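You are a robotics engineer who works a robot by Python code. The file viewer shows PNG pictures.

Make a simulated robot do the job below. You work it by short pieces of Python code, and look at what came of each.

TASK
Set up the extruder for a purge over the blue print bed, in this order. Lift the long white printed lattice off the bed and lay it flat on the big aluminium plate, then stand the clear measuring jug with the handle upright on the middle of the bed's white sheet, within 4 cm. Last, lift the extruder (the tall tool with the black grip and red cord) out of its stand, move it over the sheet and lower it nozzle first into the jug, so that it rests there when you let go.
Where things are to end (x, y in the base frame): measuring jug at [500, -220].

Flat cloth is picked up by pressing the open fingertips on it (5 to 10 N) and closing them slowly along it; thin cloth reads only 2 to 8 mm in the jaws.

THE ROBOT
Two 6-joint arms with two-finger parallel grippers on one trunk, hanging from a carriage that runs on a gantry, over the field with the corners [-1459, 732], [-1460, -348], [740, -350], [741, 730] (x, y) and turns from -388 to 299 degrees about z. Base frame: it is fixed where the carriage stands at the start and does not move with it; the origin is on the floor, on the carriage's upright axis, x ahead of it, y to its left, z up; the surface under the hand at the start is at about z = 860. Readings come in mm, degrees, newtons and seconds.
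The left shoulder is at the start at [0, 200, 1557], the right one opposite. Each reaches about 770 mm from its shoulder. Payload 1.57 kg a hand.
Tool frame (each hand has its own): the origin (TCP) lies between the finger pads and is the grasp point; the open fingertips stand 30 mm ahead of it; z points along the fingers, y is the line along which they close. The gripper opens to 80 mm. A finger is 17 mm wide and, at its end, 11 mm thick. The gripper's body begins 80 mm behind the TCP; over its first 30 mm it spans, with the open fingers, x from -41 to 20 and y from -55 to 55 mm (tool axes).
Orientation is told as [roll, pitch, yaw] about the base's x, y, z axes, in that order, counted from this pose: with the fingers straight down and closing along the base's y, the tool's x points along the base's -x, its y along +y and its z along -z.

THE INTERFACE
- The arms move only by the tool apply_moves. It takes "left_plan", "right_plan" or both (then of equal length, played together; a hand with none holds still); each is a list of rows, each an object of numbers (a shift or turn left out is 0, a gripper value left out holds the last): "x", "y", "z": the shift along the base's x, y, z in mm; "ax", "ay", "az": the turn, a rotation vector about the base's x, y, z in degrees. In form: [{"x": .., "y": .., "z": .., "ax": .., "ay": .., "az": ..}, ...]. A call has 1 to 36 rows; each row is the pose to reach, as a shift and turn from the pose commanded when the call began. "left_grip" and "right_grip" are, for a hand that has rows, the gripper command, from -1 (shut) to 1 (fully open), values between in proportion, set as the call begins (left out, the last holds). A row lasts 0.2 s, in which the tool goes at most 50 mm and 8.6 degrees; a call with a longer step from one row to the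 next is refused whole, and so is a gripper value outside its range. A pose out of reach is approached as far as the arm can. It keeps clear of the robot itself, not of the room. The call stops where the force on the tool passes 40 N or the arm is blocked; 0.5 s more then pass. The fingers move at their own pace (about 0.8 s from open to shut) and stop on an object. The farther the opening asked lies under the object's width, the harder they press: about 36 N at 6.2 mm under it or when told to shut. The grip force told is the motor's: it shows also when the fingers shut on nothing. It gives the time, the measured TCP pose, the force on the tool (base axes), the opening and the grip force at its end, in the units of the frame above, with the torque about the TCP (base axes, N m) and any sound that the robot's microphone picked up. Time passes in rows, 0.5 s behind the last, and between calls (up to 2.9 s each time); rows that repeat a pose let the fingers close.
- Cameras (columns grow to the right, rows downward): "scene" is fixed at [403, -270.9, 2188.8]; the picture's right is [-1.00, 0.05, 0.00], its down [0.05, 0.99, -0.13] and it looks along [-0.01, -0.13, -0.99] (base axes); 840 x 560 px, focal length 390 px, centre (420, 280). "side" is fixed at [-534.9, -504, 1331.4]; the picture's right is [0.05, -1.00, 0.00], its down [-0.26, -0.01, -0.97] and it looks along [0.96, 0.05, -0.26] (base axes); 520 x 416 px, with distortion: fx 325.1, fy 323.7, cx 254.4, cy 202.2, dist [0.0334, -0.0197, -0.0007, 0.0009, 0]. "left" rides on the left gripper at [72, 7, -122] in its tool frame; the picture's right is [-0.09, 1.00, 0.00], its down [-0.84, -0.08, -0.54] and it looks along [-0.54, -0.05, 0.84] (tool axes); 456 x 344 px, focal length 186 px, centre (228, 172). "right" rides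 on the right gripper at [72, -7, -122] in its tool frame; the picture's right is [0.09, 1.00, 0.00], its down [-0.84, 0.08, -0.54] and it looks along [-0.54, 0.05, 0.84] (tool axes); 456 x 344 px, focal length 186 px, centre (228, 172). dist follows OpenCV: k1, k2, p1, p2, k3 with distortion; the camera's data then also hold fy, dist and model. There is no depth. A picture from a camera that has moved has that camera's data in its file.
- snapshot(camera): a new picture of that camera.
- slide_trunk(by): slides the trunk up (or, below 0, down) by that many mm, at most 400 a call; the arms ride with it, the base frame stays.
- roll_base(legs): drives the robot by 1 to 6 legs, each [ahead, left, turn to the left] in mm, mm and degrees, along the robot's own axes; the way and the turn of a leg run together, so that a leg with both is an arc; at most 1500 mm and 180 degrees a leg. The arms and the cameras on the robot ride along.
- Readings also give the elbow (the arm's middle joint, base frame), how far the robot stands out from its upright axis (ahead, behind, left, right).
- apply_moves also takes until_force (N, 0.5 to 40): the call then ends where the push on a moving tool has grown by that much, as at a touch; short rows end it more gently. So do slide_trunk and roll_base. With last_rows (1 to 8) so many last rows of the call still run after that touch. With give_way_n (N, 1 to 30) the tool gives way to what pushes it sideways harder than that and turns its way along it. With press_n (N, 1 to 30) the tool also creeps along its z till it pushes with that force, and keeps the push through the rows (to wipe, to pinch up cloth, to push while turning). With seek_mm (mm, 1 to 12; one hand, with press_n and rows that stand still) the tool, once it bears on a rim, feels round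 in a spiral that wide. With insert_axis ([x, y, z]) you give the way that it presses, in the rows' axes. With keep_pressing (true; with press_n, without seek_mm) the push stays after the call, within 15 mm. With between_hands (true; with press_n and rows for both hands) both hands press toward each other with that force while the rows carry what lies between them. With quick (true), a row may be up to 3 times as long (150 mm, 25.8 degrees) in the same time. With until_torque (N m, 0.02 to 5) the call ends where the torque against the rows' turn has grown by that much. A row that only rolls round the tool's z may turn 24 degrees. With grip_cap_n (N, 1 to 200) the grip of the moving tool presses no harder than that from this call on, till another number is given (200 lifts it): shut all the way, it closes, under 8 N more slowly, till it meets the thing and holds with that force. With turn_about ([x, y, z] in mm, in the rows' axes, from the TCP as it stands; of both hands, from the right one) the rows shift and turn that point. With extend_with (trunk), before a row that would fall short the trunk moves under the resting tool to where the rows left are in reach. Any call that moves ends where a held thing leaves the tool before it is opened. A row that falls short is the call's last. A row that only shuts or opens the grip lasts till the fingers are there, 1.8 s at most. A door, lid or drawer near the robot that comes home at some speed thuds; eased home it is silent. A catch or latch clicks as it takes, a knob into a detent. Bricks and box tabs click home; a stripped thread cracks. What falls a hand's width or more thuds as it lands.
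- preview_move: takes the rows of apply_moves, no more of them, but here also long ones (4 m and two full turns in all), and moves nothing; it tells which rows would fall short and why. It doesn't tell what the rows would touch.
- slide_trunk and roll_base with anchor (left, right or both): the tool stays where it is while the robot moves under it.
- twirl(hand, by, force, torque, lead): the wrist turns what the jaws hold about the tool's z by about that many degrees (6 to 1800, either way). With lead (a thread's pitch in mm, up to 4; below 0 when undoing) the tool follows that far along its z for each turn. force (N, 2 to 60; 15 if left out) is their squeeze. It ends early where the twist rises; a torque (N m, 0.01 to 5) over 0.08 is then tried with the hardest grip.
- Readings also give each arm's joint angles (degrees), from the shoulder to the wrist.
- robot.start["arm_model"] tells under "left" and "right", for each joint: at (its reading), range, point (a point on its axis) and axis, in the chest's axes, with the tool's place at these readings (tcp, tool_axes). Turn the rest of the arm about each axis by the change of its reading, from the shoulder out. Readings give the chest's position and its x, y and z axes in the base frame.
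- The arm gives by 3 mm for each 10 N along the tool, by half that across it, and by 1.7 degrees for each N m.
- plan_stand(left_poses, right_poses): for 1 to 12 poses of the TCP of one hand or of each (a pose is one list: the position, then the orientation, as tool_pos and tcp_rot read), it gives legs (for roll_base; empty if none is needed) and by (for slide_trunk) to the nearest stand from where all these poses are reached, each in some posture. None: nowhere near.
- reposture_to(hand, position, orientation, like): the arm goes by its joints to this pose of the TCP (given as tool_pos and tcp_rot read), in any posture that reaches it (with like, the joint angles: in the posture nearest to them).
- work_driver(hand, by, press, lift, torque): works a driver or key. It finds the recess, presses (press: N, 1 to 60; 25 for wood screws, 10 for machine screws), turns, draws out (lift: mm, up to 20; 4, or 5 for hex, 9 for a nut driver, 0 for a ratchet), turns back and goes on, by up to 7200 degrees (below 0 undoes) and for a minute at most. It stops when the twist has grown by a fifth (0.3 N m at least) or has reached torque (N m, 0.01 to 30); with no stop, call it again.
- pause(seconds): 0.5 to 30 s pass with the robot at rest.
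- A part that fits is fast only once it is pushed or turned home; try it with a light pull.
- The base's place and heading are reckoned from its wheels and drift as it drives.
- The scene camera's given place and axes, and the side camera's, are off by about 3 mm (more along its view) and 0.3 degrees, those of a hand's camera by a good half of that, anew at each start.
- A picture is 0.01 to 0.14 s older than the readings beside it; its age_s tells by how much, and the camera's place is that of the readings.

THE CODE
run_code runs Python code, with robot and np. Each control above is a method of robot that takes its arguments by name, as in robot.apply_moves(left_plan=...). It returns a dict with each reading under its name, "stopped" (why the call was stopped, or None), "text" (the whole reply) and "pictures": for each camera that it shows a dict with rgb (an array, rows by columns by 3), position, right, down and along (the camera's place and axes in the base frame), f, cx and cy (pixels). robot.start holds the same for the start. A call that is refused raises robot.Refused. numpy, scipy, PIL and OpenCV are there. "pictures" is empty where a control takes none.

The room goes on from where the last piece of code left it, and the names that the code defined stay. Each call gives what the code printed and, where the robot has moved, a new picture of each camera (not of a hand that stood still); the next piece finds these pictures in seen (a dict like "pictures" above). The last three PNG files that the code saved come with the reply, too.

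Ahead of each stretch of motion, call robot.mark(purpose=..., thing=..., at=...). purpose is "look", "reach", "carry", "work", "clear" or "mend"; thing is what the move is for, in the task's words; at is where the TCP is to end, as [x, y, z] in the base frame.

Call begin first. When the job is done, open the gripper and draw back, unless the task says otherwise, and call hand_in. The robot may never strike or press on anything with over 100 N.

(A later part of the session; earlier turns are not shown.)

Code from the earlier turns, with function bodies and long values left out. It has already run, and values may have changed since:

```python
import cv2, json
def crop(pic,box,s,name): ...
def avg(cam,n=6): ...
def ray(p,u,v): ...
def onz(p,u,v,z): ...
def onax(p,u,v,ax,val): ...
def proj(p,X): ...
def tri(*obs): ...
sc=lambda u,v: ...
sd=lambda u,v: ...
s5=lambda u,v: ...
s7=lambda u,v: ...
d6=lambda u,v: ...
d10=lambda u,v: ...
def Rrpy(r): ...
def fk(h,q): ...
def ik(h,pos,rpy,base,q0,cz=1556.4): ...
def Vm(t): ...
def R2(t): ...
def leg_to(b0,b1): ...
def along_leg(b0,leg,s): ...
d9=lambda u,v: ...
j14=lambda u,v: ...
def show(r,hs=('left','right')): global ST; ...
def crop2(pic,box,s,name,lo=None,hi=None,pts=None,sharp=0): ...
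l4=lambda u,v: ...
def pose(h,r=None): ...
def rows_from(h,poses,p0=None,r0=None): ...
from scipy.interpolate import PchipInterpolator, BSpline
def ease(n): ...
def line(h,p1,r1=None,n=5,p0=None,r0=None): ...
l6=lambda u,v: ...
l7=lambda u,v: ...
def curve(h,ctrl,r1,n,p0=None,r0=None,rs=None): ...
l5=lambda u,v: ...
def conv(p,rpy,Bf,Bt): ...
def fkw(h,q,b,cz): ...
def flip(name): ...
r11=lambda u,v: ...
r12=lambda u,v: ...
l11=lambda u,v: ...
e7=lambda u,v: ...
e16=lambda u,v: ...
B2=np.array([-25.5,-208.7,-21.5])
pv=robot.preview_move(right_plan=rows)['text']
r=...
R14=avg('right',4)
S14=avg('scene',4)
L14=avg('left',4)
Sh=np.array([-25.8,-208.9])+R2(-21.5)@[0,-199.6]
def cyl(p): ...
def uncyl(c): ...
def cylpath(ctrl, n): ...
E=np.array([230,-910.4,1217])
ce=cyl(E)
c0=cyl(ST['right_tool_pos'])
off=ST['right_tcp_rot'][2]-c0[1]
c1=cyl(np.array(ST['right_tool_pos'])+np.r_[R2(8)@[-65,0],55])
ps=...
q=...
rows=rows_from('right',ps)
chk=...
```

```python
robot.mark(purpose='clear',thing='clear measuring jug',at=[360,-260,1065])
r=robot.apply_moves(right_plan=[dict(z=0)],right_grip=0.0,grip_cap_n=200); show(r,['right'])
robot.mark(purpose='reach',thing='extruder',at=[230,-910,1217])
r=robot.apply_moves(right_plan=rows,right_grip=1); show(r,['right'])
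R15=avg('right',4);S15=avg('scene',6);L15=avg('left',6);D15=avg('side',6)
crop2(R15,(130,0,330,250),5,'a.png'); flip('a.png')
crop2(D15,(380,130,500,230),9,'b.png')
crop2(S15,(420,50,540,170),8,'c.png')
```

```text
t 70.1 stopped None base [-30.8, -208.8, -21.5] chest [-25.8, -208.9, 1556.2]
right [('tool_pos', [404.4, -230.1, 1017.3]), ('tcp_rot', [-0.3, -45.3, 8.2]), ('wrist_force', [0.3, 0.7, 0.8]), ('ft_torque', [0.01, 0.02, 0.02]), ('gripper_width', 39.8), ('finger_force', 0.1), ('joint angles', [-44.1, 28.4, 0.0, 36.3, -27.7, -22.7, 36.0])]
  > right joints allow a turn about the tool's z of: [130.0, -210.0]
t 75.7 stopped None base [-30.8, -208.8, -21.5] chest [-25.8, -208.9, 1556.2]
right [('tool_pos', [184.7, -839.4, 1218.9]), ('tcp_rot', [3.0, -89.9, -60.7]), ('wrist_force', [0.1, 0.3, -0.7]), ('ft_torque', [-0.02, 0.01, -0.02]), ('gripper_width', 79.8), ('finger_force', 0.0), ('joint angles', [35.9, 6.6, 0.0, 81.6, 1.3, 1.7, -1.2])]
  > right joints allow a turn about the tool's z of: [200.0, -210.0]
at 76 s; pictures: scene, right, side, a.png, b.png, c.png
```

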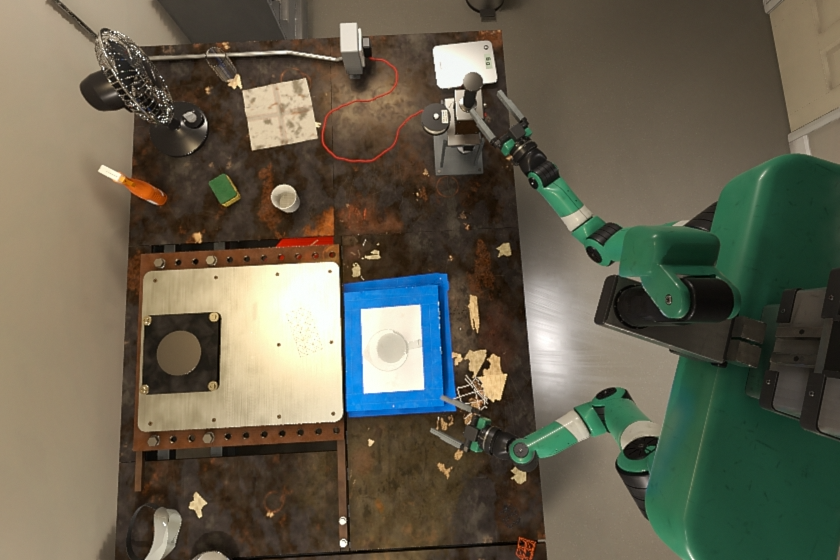

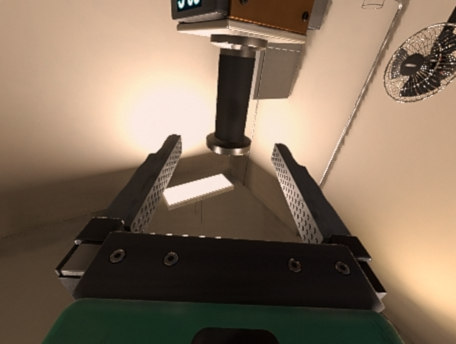

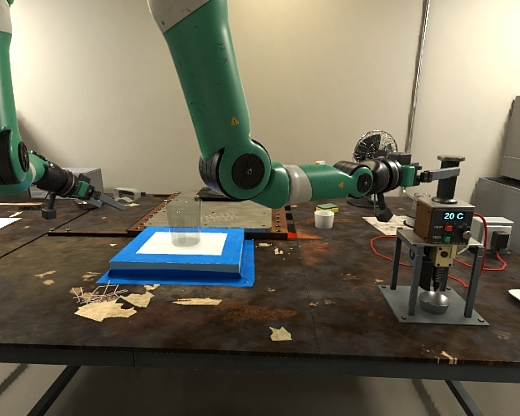

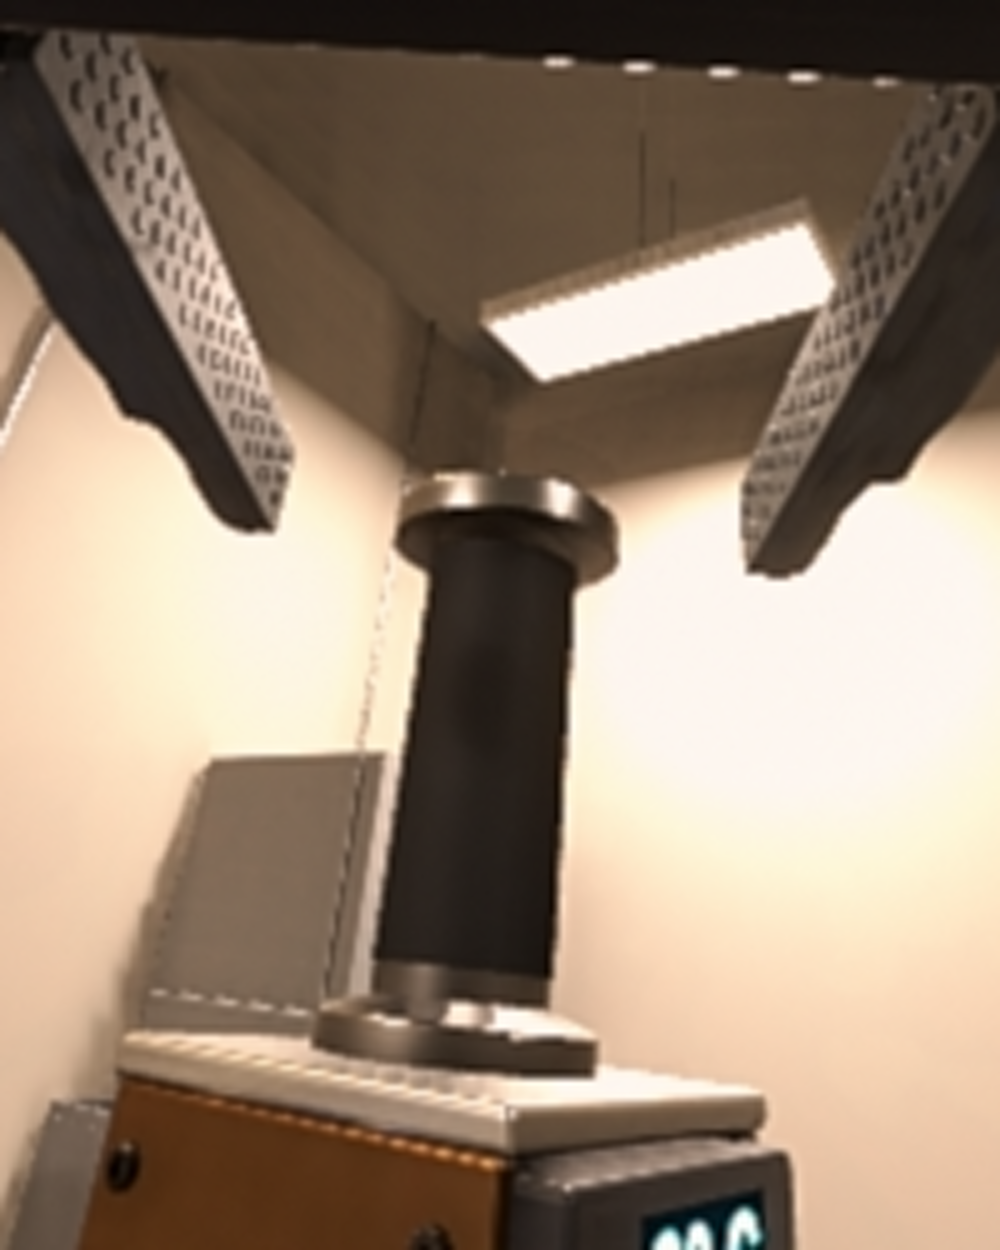

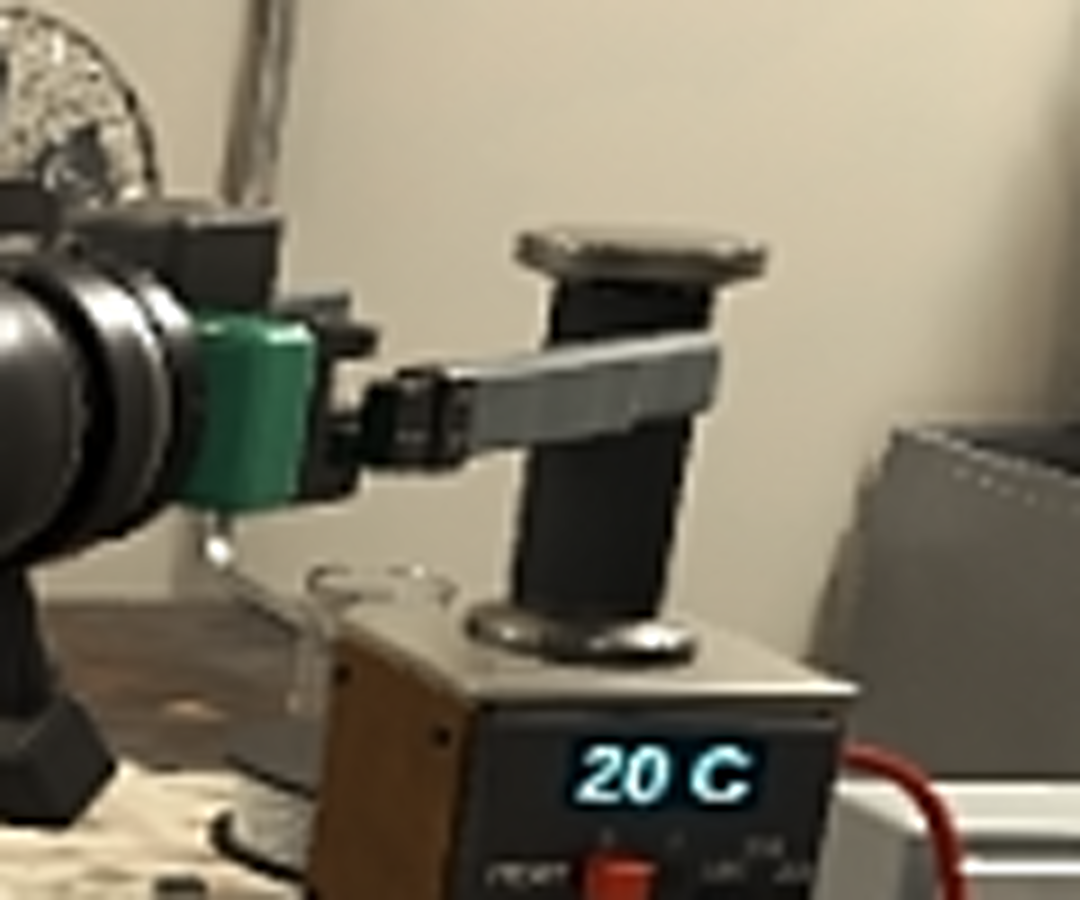

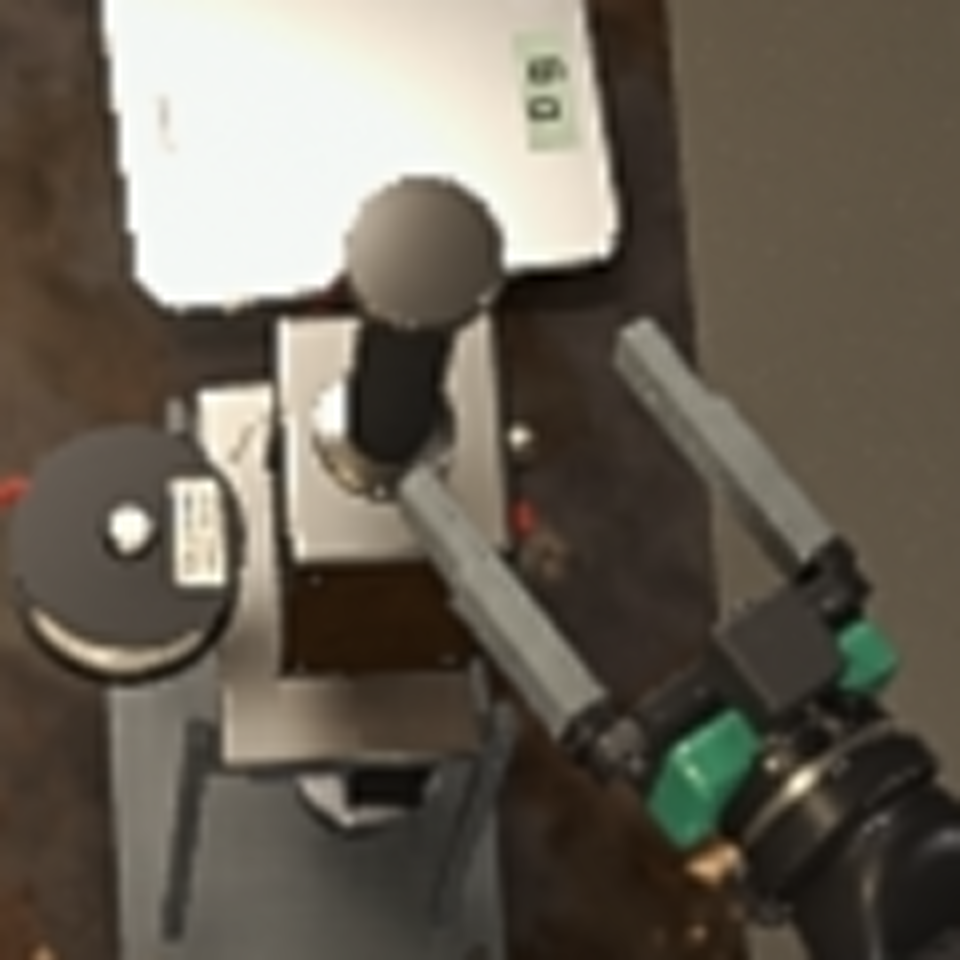

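```python
r15=lambda u,v:(R15,330-u/5,250-v/5)
p,R=pose('right'); print(R.round(3).tolist())
def onplane(pic,u,v,p0,n):
    o,d=ray(pic,u,v); return o+d*((np.array(p0)-o)@n)/(d@n)
for nme,uv in [('cap under',(507,548)),('capL',(395,537)),('capR',(619,558)),('gripL',(378,950)),('gripR',(553,966))]:
    X=onplane(*r15(*uv),E,R[:,2]); print(nme,X,(X-p)@R)
for uv in [(273,530),(749,574),(293,455),(742,495)]:
    X=onplane(*r15(*uv),p+30*R[:,2],R[:,2]); print('tip',X,(X-p)@R)
print('tip by fixed cams',tri((S15,420+632/8,50+328/8),(D15,380+712/9,130+338/9)),p+R@[-8.5,-46,30])
print(fkw('right',ST['right_joint angles'],(-25.8,-208.9,-21.5),1556.2)[0])
```

```text
[[-0.001, 0.845, 0.534], [0.002, 0.534, -0.845], [-1.0, 0.0, -0.002]]
cap under [ 230.7 -910.  1234.7] [-16.    1.2  84.2]
capL [ 253.5 -895.6 1235.1] [-16.3  28.1  84.2]
capR [ 208.3 -924.2 1234.6] [-15.8 -25.3  84.2]
gripL [ 244.7 -900.9 1151.1] [67.7 17.9 84.2]
gripR [ 216.7 -918.7 1151.6] [ 67.2 -15.4  84.2]
tip [ 234.7 -843.3 1211.3] [ 7.5 40.2 30. ]
tip [ 164.3 -887.8 1210.7] [  8.1 -43.1  30. ]
tip [ 234.5 -843.4 1226.5] [-7.7 40.  30. ]
tip [ 164.7 -887.5 1225.8] [ -6.9 -42.6  30. ]
tip by fixed cams (array([ 159.2, -890.5, 1224.6]), [0.9, 0.9]) [ 161.9 -889.4 1227.3]
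[ 184.9 -838.6 1218. ]
at 76 s; pictures: none, as the robot has not moved
```

```python
d=84.5*R[:,2]+2.5*R[:,1]; d[2]=4
rows=[dict(x=float(d[0]*s),y=float(d[1]*s),z=float(d[2]*s),az=float(0.25*s)) for s in ease(6)]
r=robot.apply_moves(right_plan=rows); show(r,['right'])
if not r['stopped']:
    r=robot.apply_moves(right_plan=[dict(z=0)],right_grip=-1,grip_cap_n=60); show(r,['right'])
G0=dict(r)
R16=avg('right',4);S16=avg('scene',6);D16=avg('side',6)
crop2(R16,(130,0,330,250),5,'a.png'); flip('a.png')
crop2(S16,(420,50,540,170),8,'c.png')
```

```text
t 77.4 stopped None base [-30.8, -208.8, -21.5] chest [-25.8, -208.9, 1556.2]
right [('tool_pos', [228.9, -912.2, 1221.4]), ('tcp_rot', [-6.0, -89.9, -51.4]), ('wrist_force', [-0.1, 0.5, -0.2]), ('ft_torque', [0.04, 0.0, 0.01]), ('gripper_width', 79.8), ('finger_force', 0.1), ('joint angles', [35.9, 25.7, 0.0, 53.5, -0.5, 10.7, 0.5])]
  > right joints allow a turn about the tool's z of: [170.0, -180.0]
t 78.3 stopped None base [-30.8, -208.8, -21.4] chest [-25.6, -208.7, 1556.2]
right [('tool_pos', [230.1, -909.2, 1222.1]), ('tcp_rot', [-9.5, -89.8, -47.7]), ('wrist_force', [1.8, 1.5, 0.5]), ('ft_torque', [-0.01, 0.06, 0.02]), ('gripper_width', 34.5), ('finger_force', 35.3), ('joint angles', [35.8, 25.8, 0.0, 53.5, -0.5, 10.6, 0.4])]
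  > right joints allow a turn about the tool's z of: [170.0, -180.0]
at 78 s; pictures: scene, right, side, a.png, c.png
```

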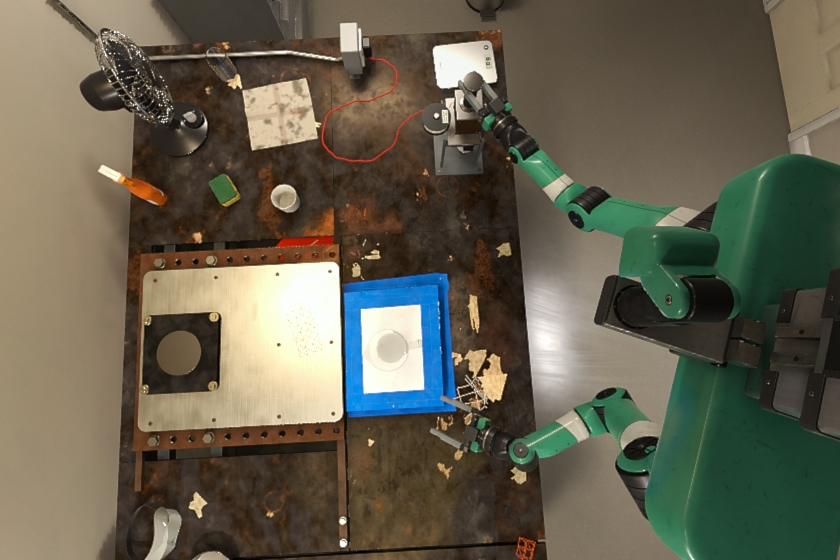

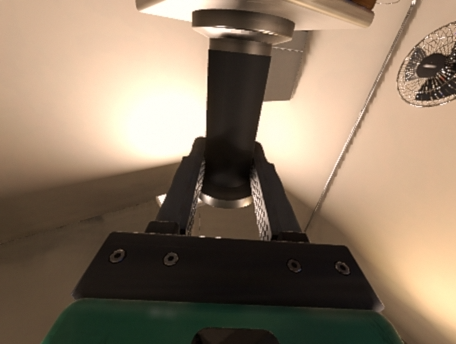

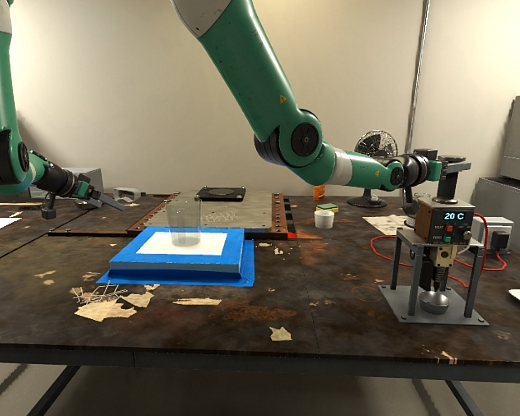

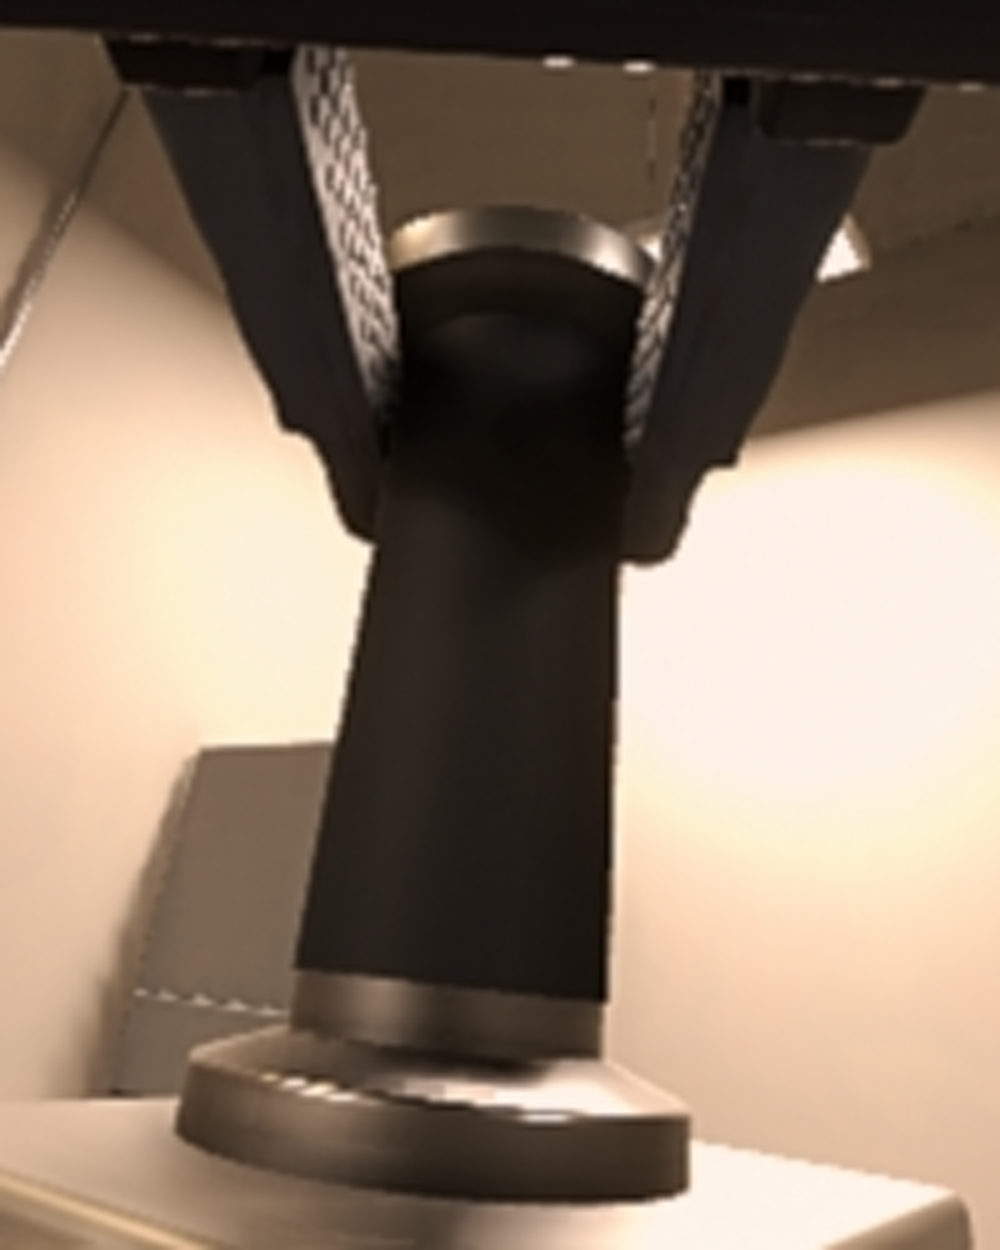

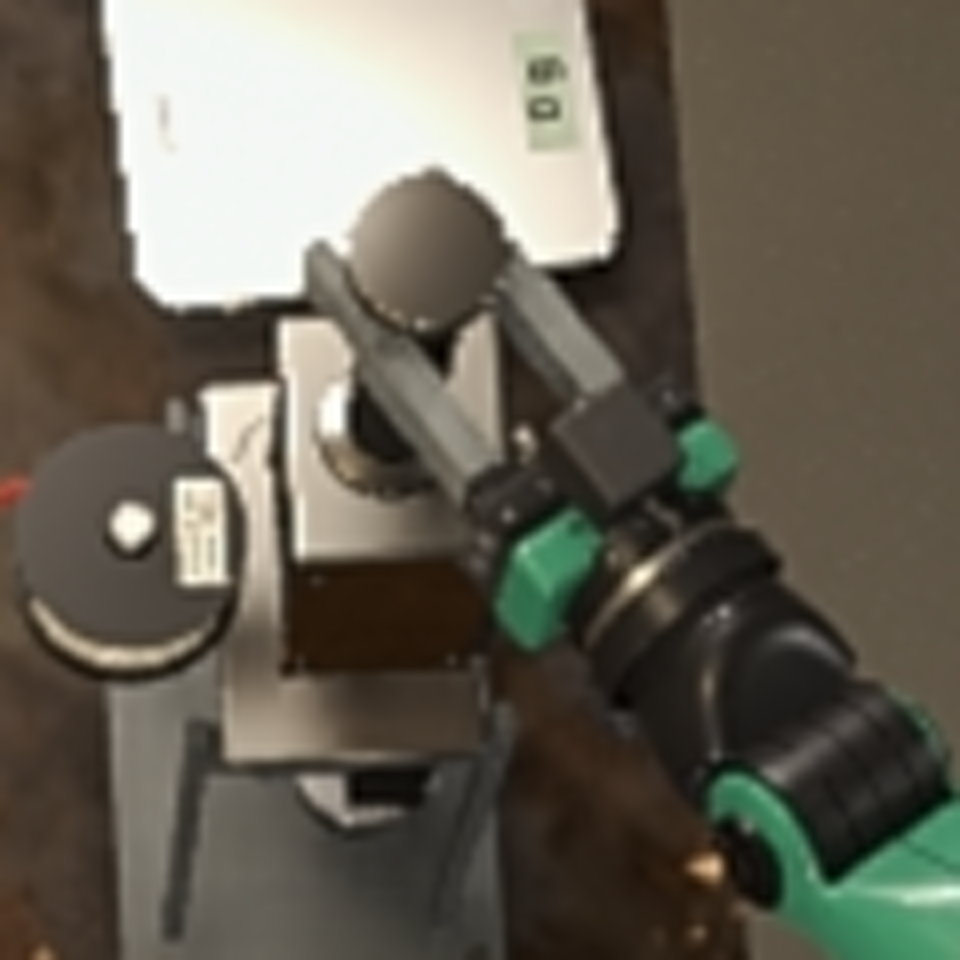

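```python
rows=[dict(z=float(175*s)) for s in ease(13)]
pv=robot.preview_move(right_plan=rows)['text']; print(pv)
if 'every row' in pv:
    robot.mark(purpose='carry',thing='extruder',at=[510,-222,1236])
    r=robot.apply_moves(right_plan=rows); show(r,['right'])
R17=avg('right',4);S17=avg('scene',6);D17=avg('side',6)
crop2(R17,(130,0,330,250),5,'a.png'); flip('a.png')
crop2(D17,(380,60,520,270),6,'b.png')
crop2(S17,(400,10,540,170),7,'c.png')
```

```text
every row is in reach
t 82.0 stopped None base [-30.8, -208.8, -21.5] chest [-26.0, -208.3, 1556.2]
right [('tool_pos', [231.7, -911.8, 1398.0]), ('tcp_rot', [-23.5, -89.9, -33.9]), ('wrist_force', [-0.3, 0.0, -13.0]), ('ft_torque', [-0.04, 0.07, -0.04]), ('gripper_width', 34.5), ('finger_force', 36.2), ('joint angles', [35.9, 27.8, 0.0, 93.6, 0.3, -31.6, -0.3])]
  > right joints allow a turn about the tool's z of: [170.0, -170.0]
at 82 s; pictures: scene, right, side, a.png, b.png, c.png
```

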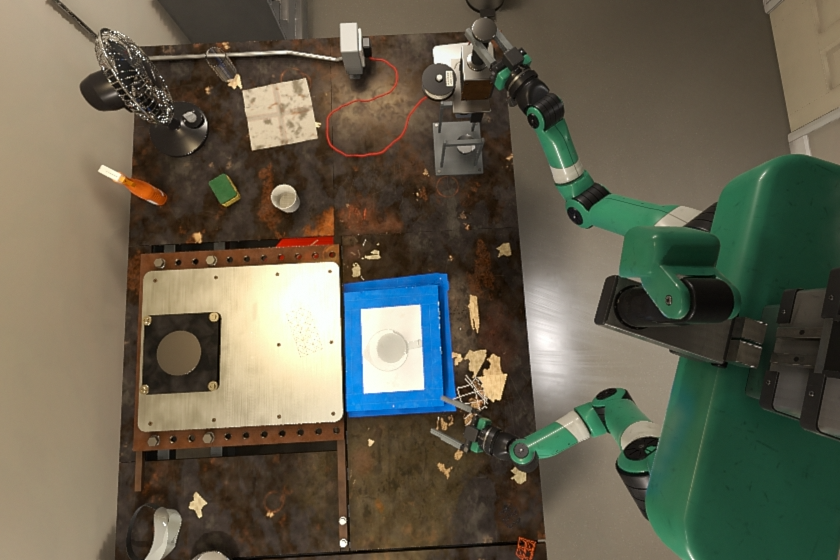

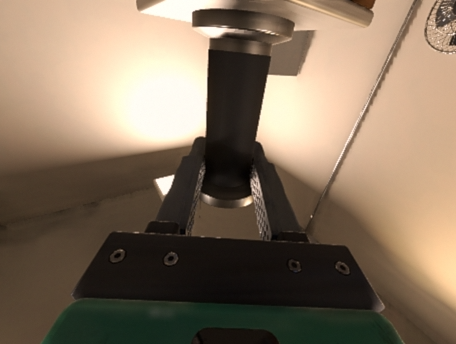

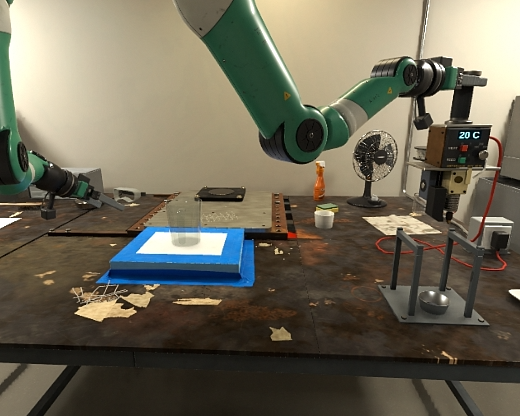

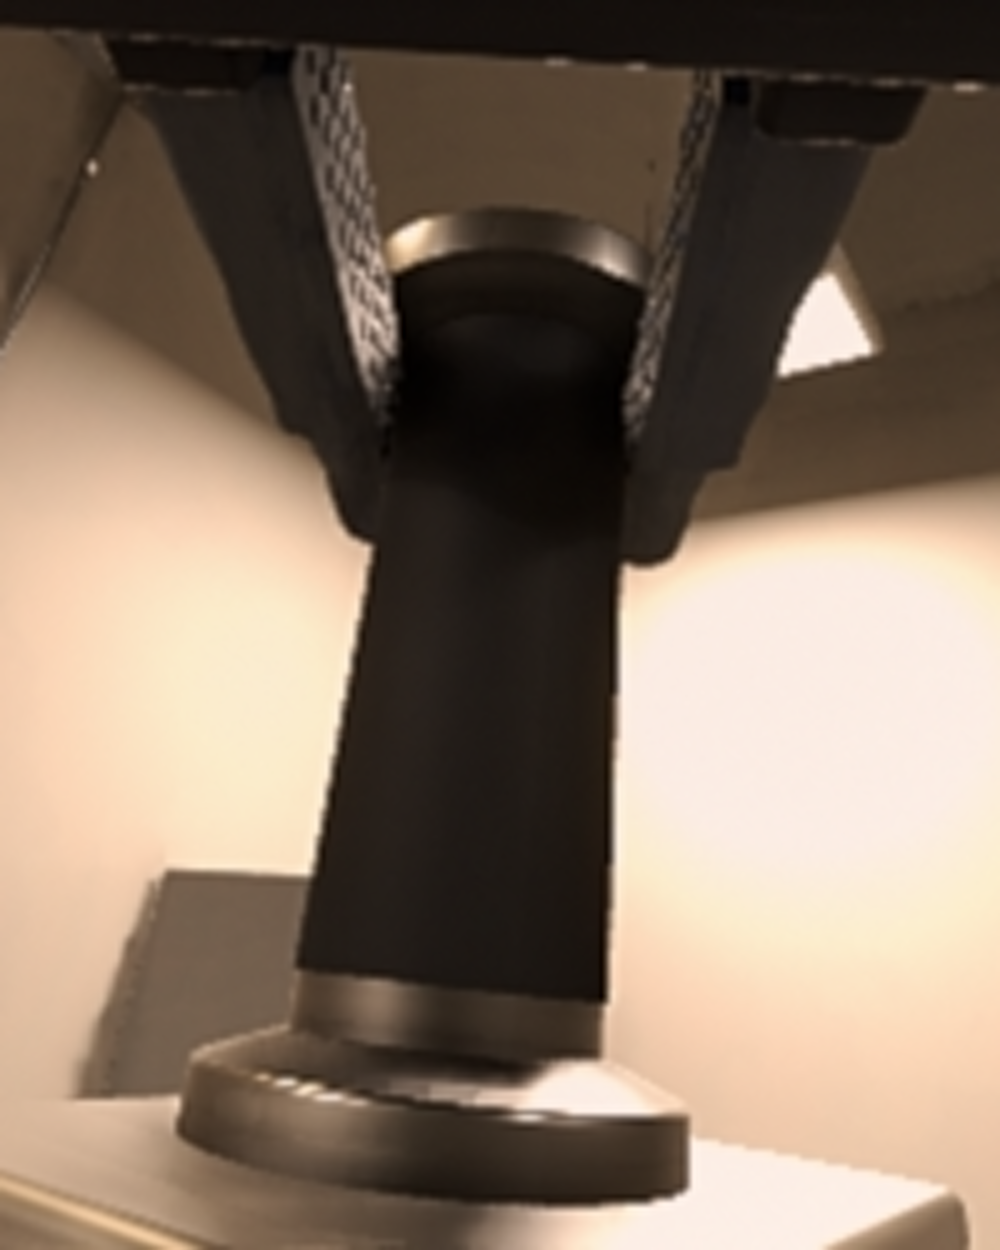

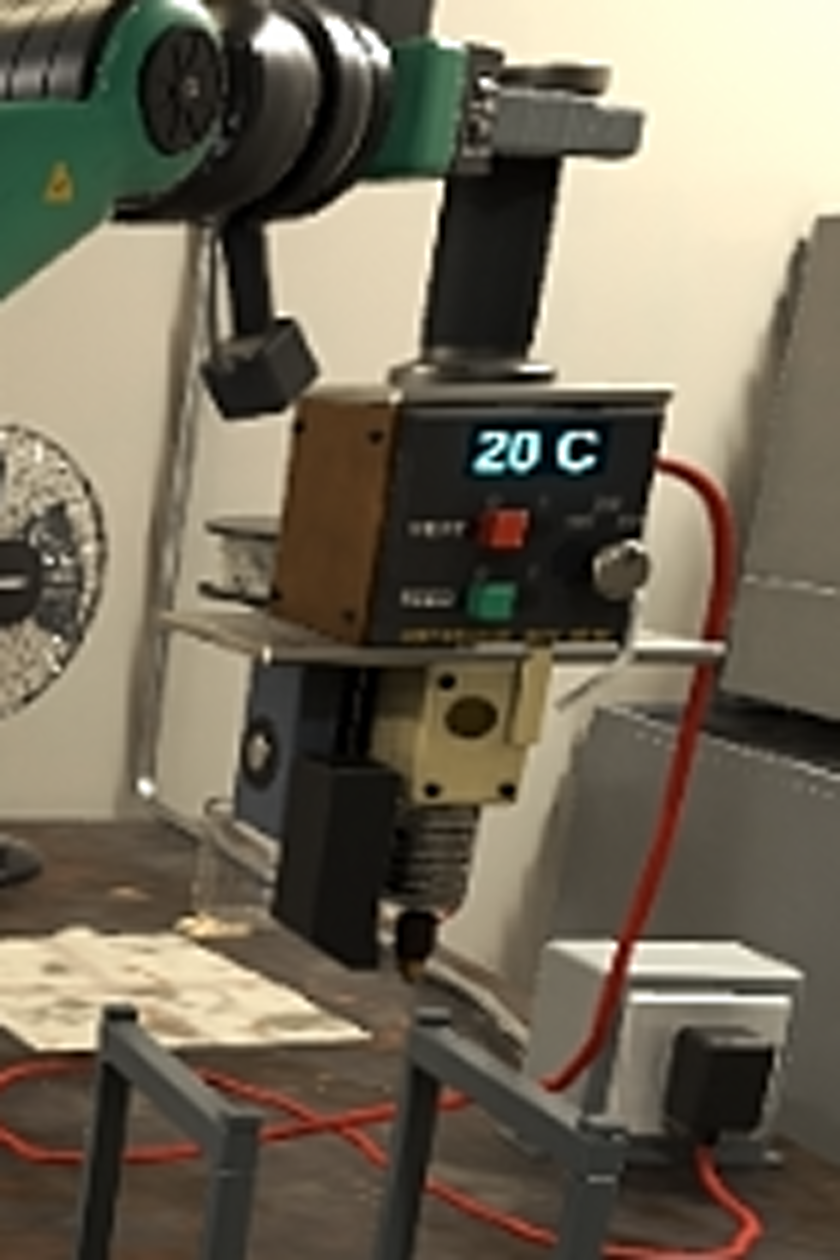

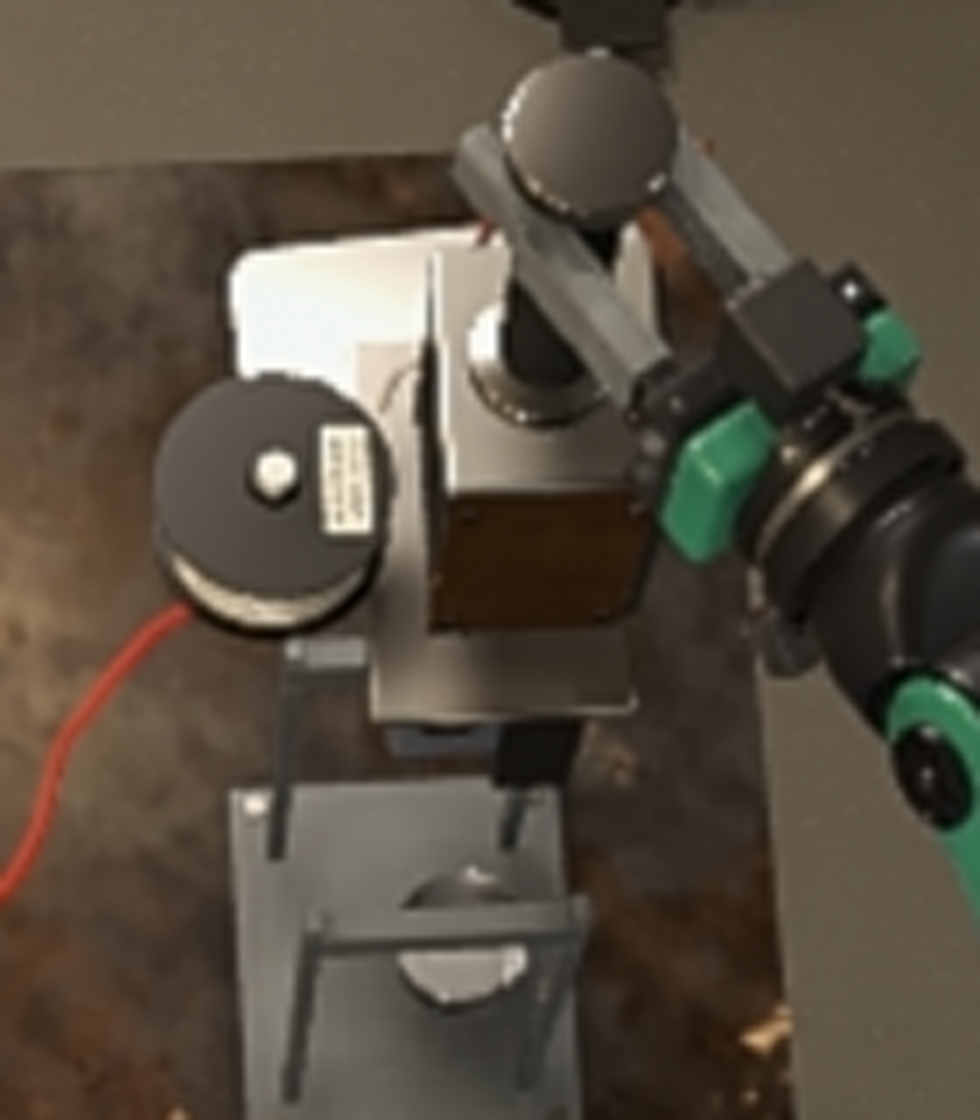

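```python
print('nozzle',onax(D17,380+412/6,60+980/6,0,207))
p0=np.array([230.8,-911,1397.5]); r0=(0,-90,-57.35); c0=cyl(p0); c1=cyl([510.4,-221.8,1392]); print(c0,c1)
ps=cylpath([np.r_[c0,-90,0],[668,-46,1400,-90,0],[645,-15,1400,-90,0],np.r_[c1,-90,0]],32)
rows=rows_from('right',ps,p0,r0)
pv=robot.preview_move(right_plan=rows)['text']; print(pv)
if 'every row' in pv:
    r=robot.apply_moves(right_plan=rows); show(r,['right'])
L18=avg('left',6);S18=avg('scene',6);D18=avg('side',6)
crop2(L18,(100,60,250,240),7,'a.png',sharp=1); flip('a.png')
crop2(D18,(140,140,240,260),9,'b.png')
crop2(S18,(335,300,445,410),9,'c.png')
```

```text
nozzle [ 207.  -915.5 1087.6]
[ 612.7  -57.4 1397.5] [ 633.4   15.8 1392. ]
every row is in reach
t 89.7 stopped None base [-30.8, -208.8, -21.5] chest [-25.2, -209.8, 1556.6]
right [('tool_pos', [510.7, -222.1, 1391.6]), ('tcp_rot', [-162.5, -89.8, 178.4]), ('wrist_force', [0.3, 0.0, -13.2]), ('ft_torque', [-0.11, 0.02, -0.05]), ('gripper_width', 34.5), ('finger_force', 36.1), ('joint angles', [-37.4, 30.9, 0.0, 86.0, 0.6, -26.7, -0.6])]
  > right joints allow a turn about the tool's z of: [170.0, -170.0]
at 90 s; pictures: scene, right, side, a.png, b.png, c.png
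```

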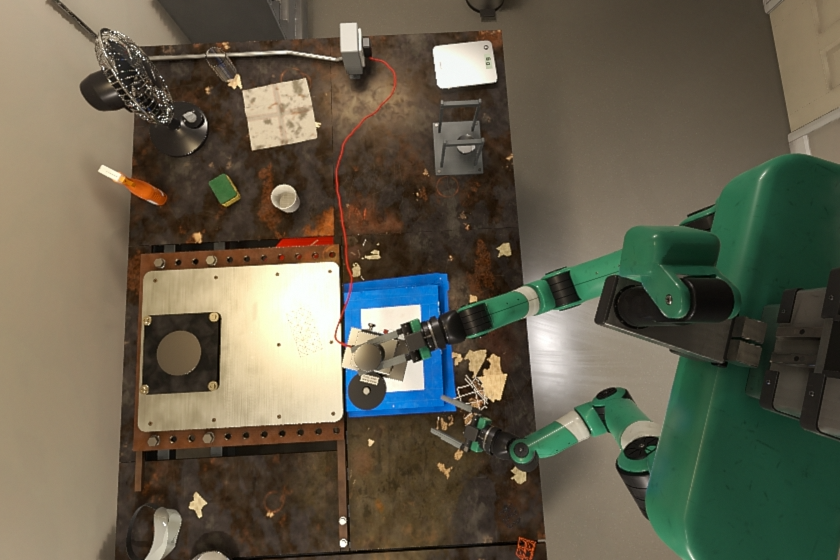

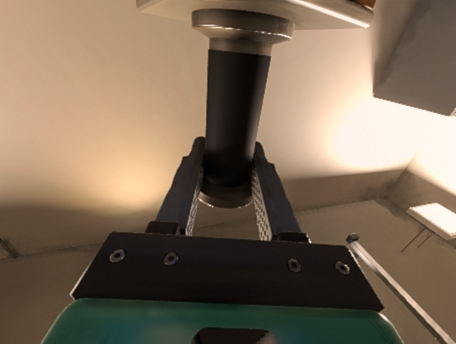

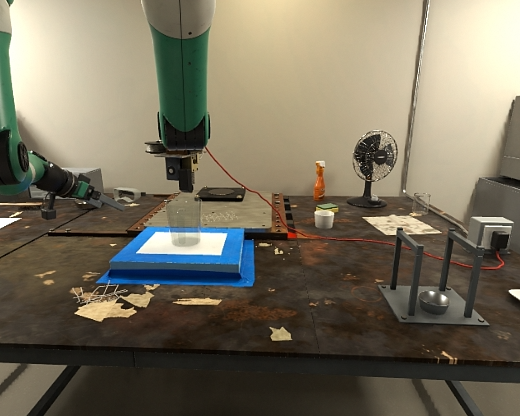

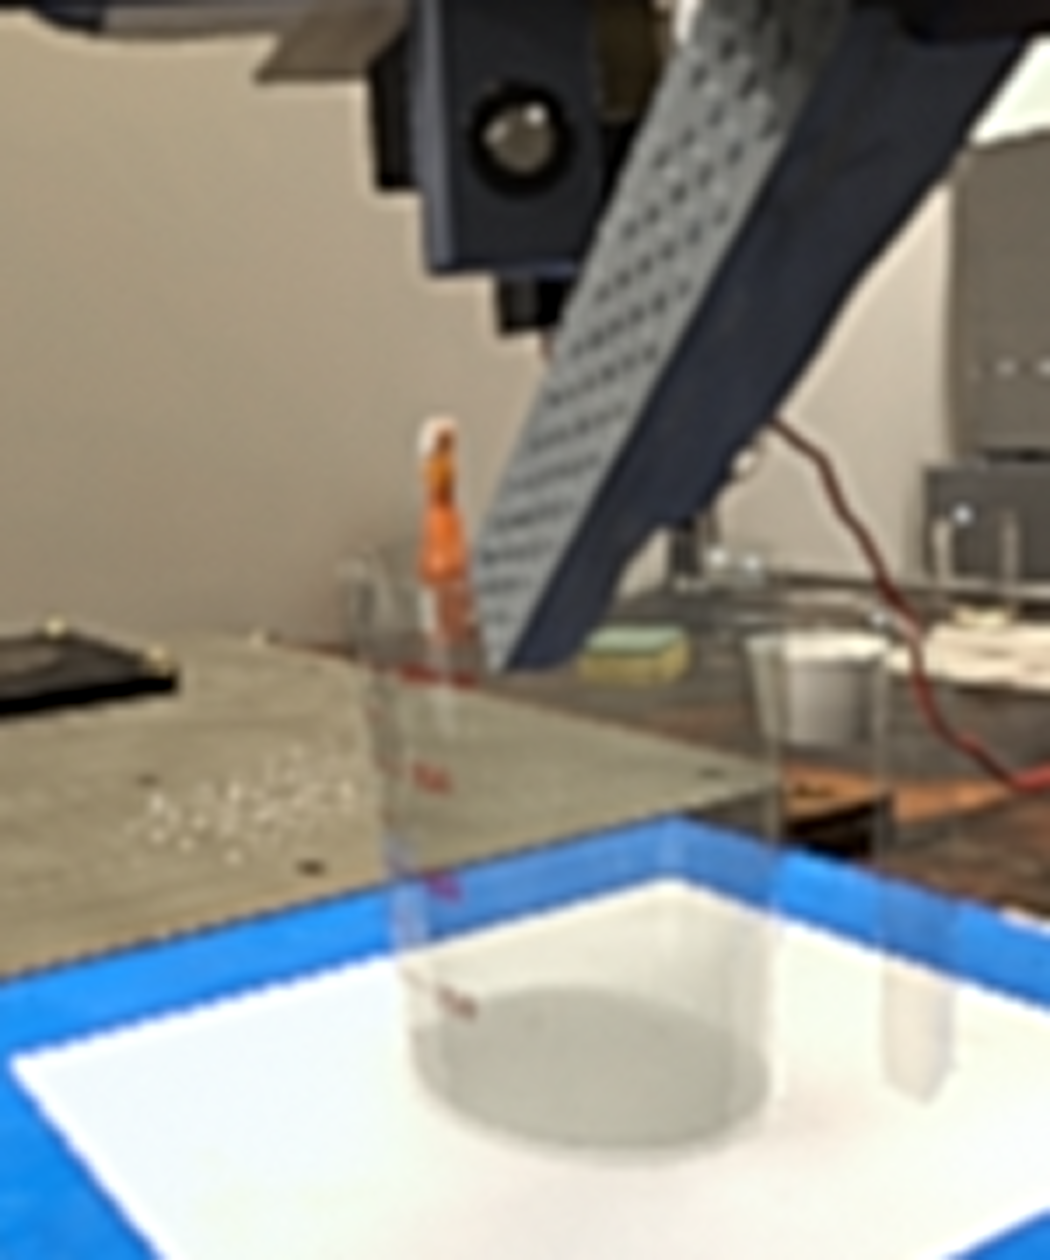

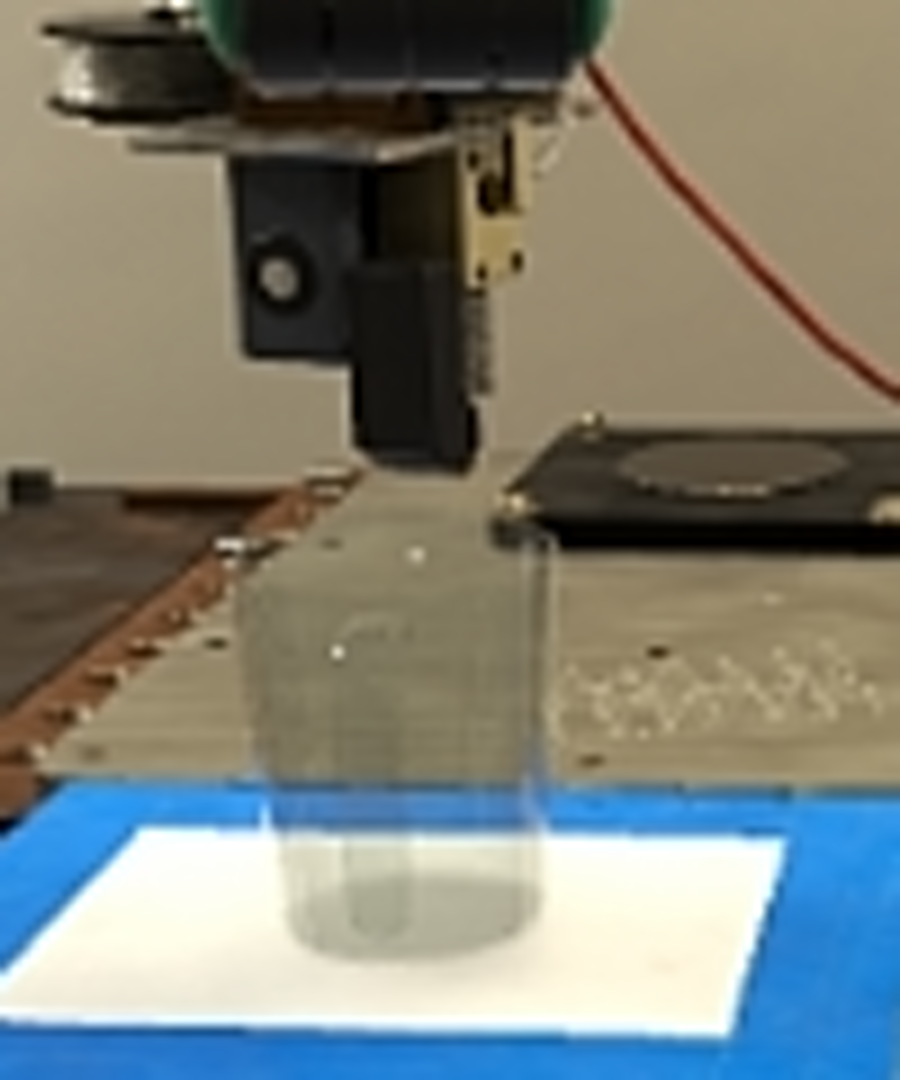

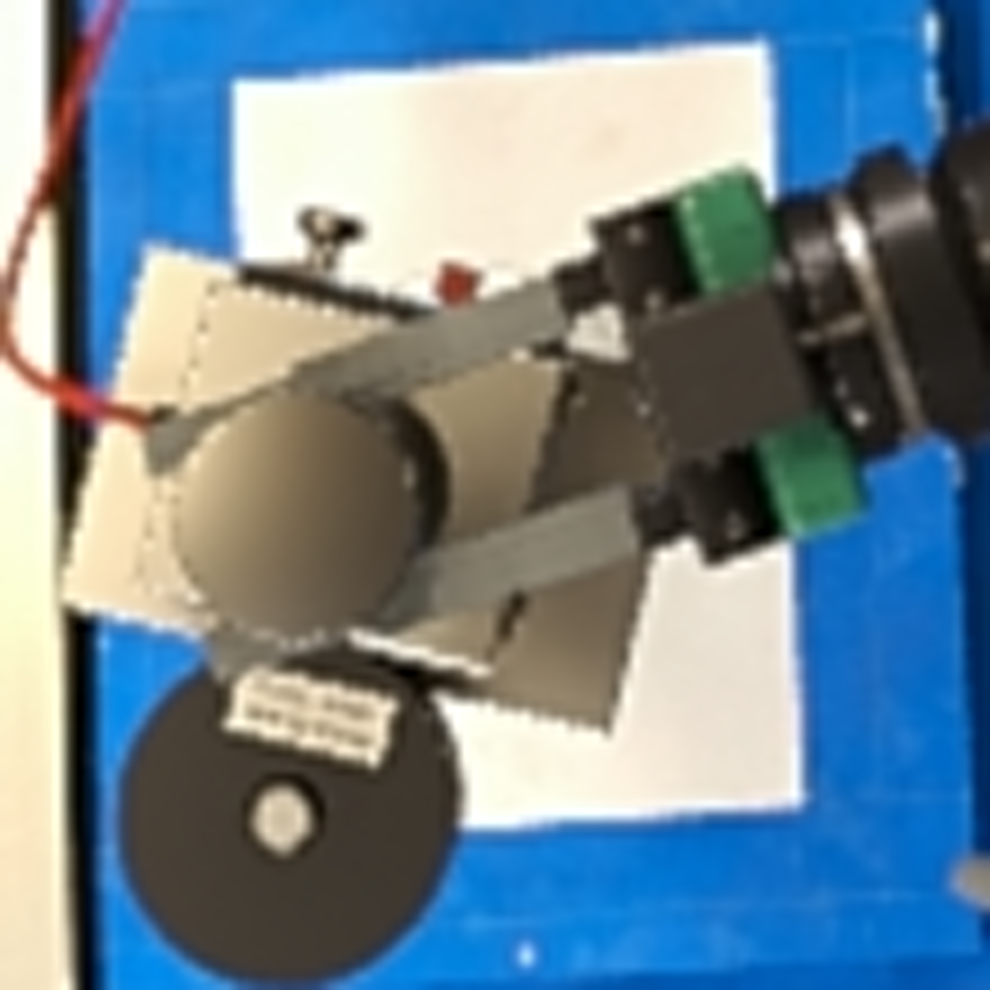

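```python
J=np.array([498.2,-218.0])
def lat(pic,u,v,C=J):
    o,d=ray(pic,u,v); d=d[:2]/np.linalg.norm(d[:2]); n=np.array([-d[1],d[0]]); return round(float((o[:2]-C)@n),1)
s9=lambda u,v:(D18,140+u/9,140+v/9); l18=lambda u,v:(L18,250-u/7,240-v/7)
print('side: jug',lat(*s9(234,575)),lat(*s9(556,570)),'bot',lat(*s9(286,915)),lat(*s9(542,910)),'ext',lat(*s9(229,165)),lat(*s9(243,350)),lat(*s9(525,270)),lat(*s9(527,180)),'duct',lat(*s9(354,440)),lat(*s9(482,440)))
print('left: jug bot',lat(*l18(412,1050)),lat(*l18(775,1090)),'motor',lat(*l18(378,185)),'fan',lat(*l18(430,272)),'hub',lat(*l18(520,138)),'nozzle',lat(*l18(550,352)))
print('hub',tri(s9(279,276),l18(520,138)),'fan corner',tri(s9(243,355),l18(455,272)))
sc9=lambda u,v:(S18,335+u/9,300+v/9)
cap=onz(*sc9(295,517),1410); print('cap',cap)
F=[onz(*sc9(*p),1211) for p in [(148,244),(62,598),(608,732)]]; print(F,np.degrees(np.arctan2(*(F[1]-F[0])[[1,0]])))
T=lambda p:(R2(73.2)@(np.array(p[:2])-[229.7,-910.6])+cap[:2])
print('pred hub',T((249.4,-860.8)),'screwR',T((190.1,-923.1)),'side lat screwR',lat(*s9(517,262),T((190.1,-923.1))))
# visual hull of the lower body in the jug's frame
g=np.stack(np.meshgrid(np.arange(-80,80,.5),np.arange(-80,80,.5)),-1).reshape(-1,2)+J; ok=np.ones(len(g),bool)
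g0=(g-cap[:2])@R2(73.2)+[229.7,-910.6]
def cut(G,a,b=None,side=None):
    global ok
    def sd_(x):
        o,d=ray(*x); return (G-o[:2])@np.array([-d[1],d[0]])
    if b is not None: ok&=(sd_(a)*sd_(b)<=0)
    else: ok&=(sd_(a)*side>=0)
cut(g,s9(236,260),s9(527,180)); cut(g,l18(378,185),side=-1)
d17=lambda u,v:(D17,380+u/6,60+v/6)
cut(g0+[-0.5,-1],d17(234,825),d17(540,740)); cut(g0,e7(293,600),e7(697,520)); cut(g0,e16(330,250),e16(680,250)); cut(g0,l11(412,610),l11(646,700))
pts=g[ok].astype(np.float32); c,rad=cv2.minEnclosingCircle(pts); print(c,rad,cv2.approxPolyDP(cv2.convexHull(pts),1,True).reshape(-1,2)-J)
```

```text
side: jug 58.8 -57.1 bot 49.0 -46.2 ext 50.2 50.0 -50.8 -53.0 duct 13.4 -32.4
left: jug bot 48.4 -47.5 motor 41.6 fan 29.0 hub 2.7 nozzle -1.7
hub (array([ 468.9, -189.4, 1162.7]), [0.7, 0.7]) fan corner (array([ 476. , -172.5, 1132.1]), [0.1, 0.1])
cap [ 508.3 -223.  1410. ]
[array([ 573.1, -287.1, 1211. ]), array([ 599.5, -192.3, 1211. ]), array([ 452.2, -148.7, 1211. ])] 74.42112682291713
pred hub [ 466.3 -189.7] screwR [ 508.8 -264.5] side lat screwR -0.4
(495.95001220703125, -229.25) 60.130165100097656 [[ 57.5 -18. ]
 [-10.   48. ]
 [-19.   44.5]
 [-62.   -4.5]
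 [-33.  -38. ]
 [ 24.  -48.5]]
at 90 s; pictures: none, as the robot has not moved
```

```python
rows=[dict(x=float(4*min(1,2.5*s)),y=float(3*min(1,2.5*s)),z=float(-70*s),az=float(.15*s)) for s in ease(7)]
r=robot.apply_moves(right_plan=rows); show(r,['right'])
if not r['stopped']:
    r=robot.apply_moves(right_plan=[dict(z=-5.0*i) for i in range(1,11)],until_force=3); show(r,['right'])
L19=avg('left',6);S19=avg('scene',6);D19=avg('side',6)
crop2(L19,(100,60,250,240),7,'a.png',sharp=1); flip('a.png')
crop2(D19,(140,140,240,260),9,'b.png')
```

```text
t 91.7 stopped None base [-30.8, -208.8, -21.5] chest [-25.2, -209.8, 1556.6]
right [('tool_pos', [514.4, -218.2, 1321.3]), ('tcp_rot', [-5.3, -90.1, 21.1]), ('wrist_force', [0.2, 0.5, -12.7]), ('ft_torque', [-0.06, -0.04, -0.01]), ('gripper_width', 34.4), ('finger_force', 36.6), ('joint angles', [-37.7, 29.1, 0.0, 72.0, -0.5, -11.2, 0.5])]
  > right joints allow a turn about the tool's z of: [170.0, -170.0]
t 94.2 stopped None base [-30.8, -208.8, -21.5] chest [-25.2, -209.9, 1556.6]
right [('tool_pos', [513.6, -219.0, 1271.9]), ('tcp_rot', [-78.7, -89.8, 94.7]), ('wrist_force', [-0.6, -0.1, -13.2]), ('ft_torque', [-0.18, -0.01, -0.03]), ('gripper_width', 34.5), ('finger_force', 35.6), ('joint angles', [-37.7, 29.5, 0.0, 59.6, -0.6, 0.9, 0.4])]
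  > right joints allow a turn about the tool's z of: [250.0, -280.0]
at 94 s; pictures: scene, right, side, a.png, b.png
```

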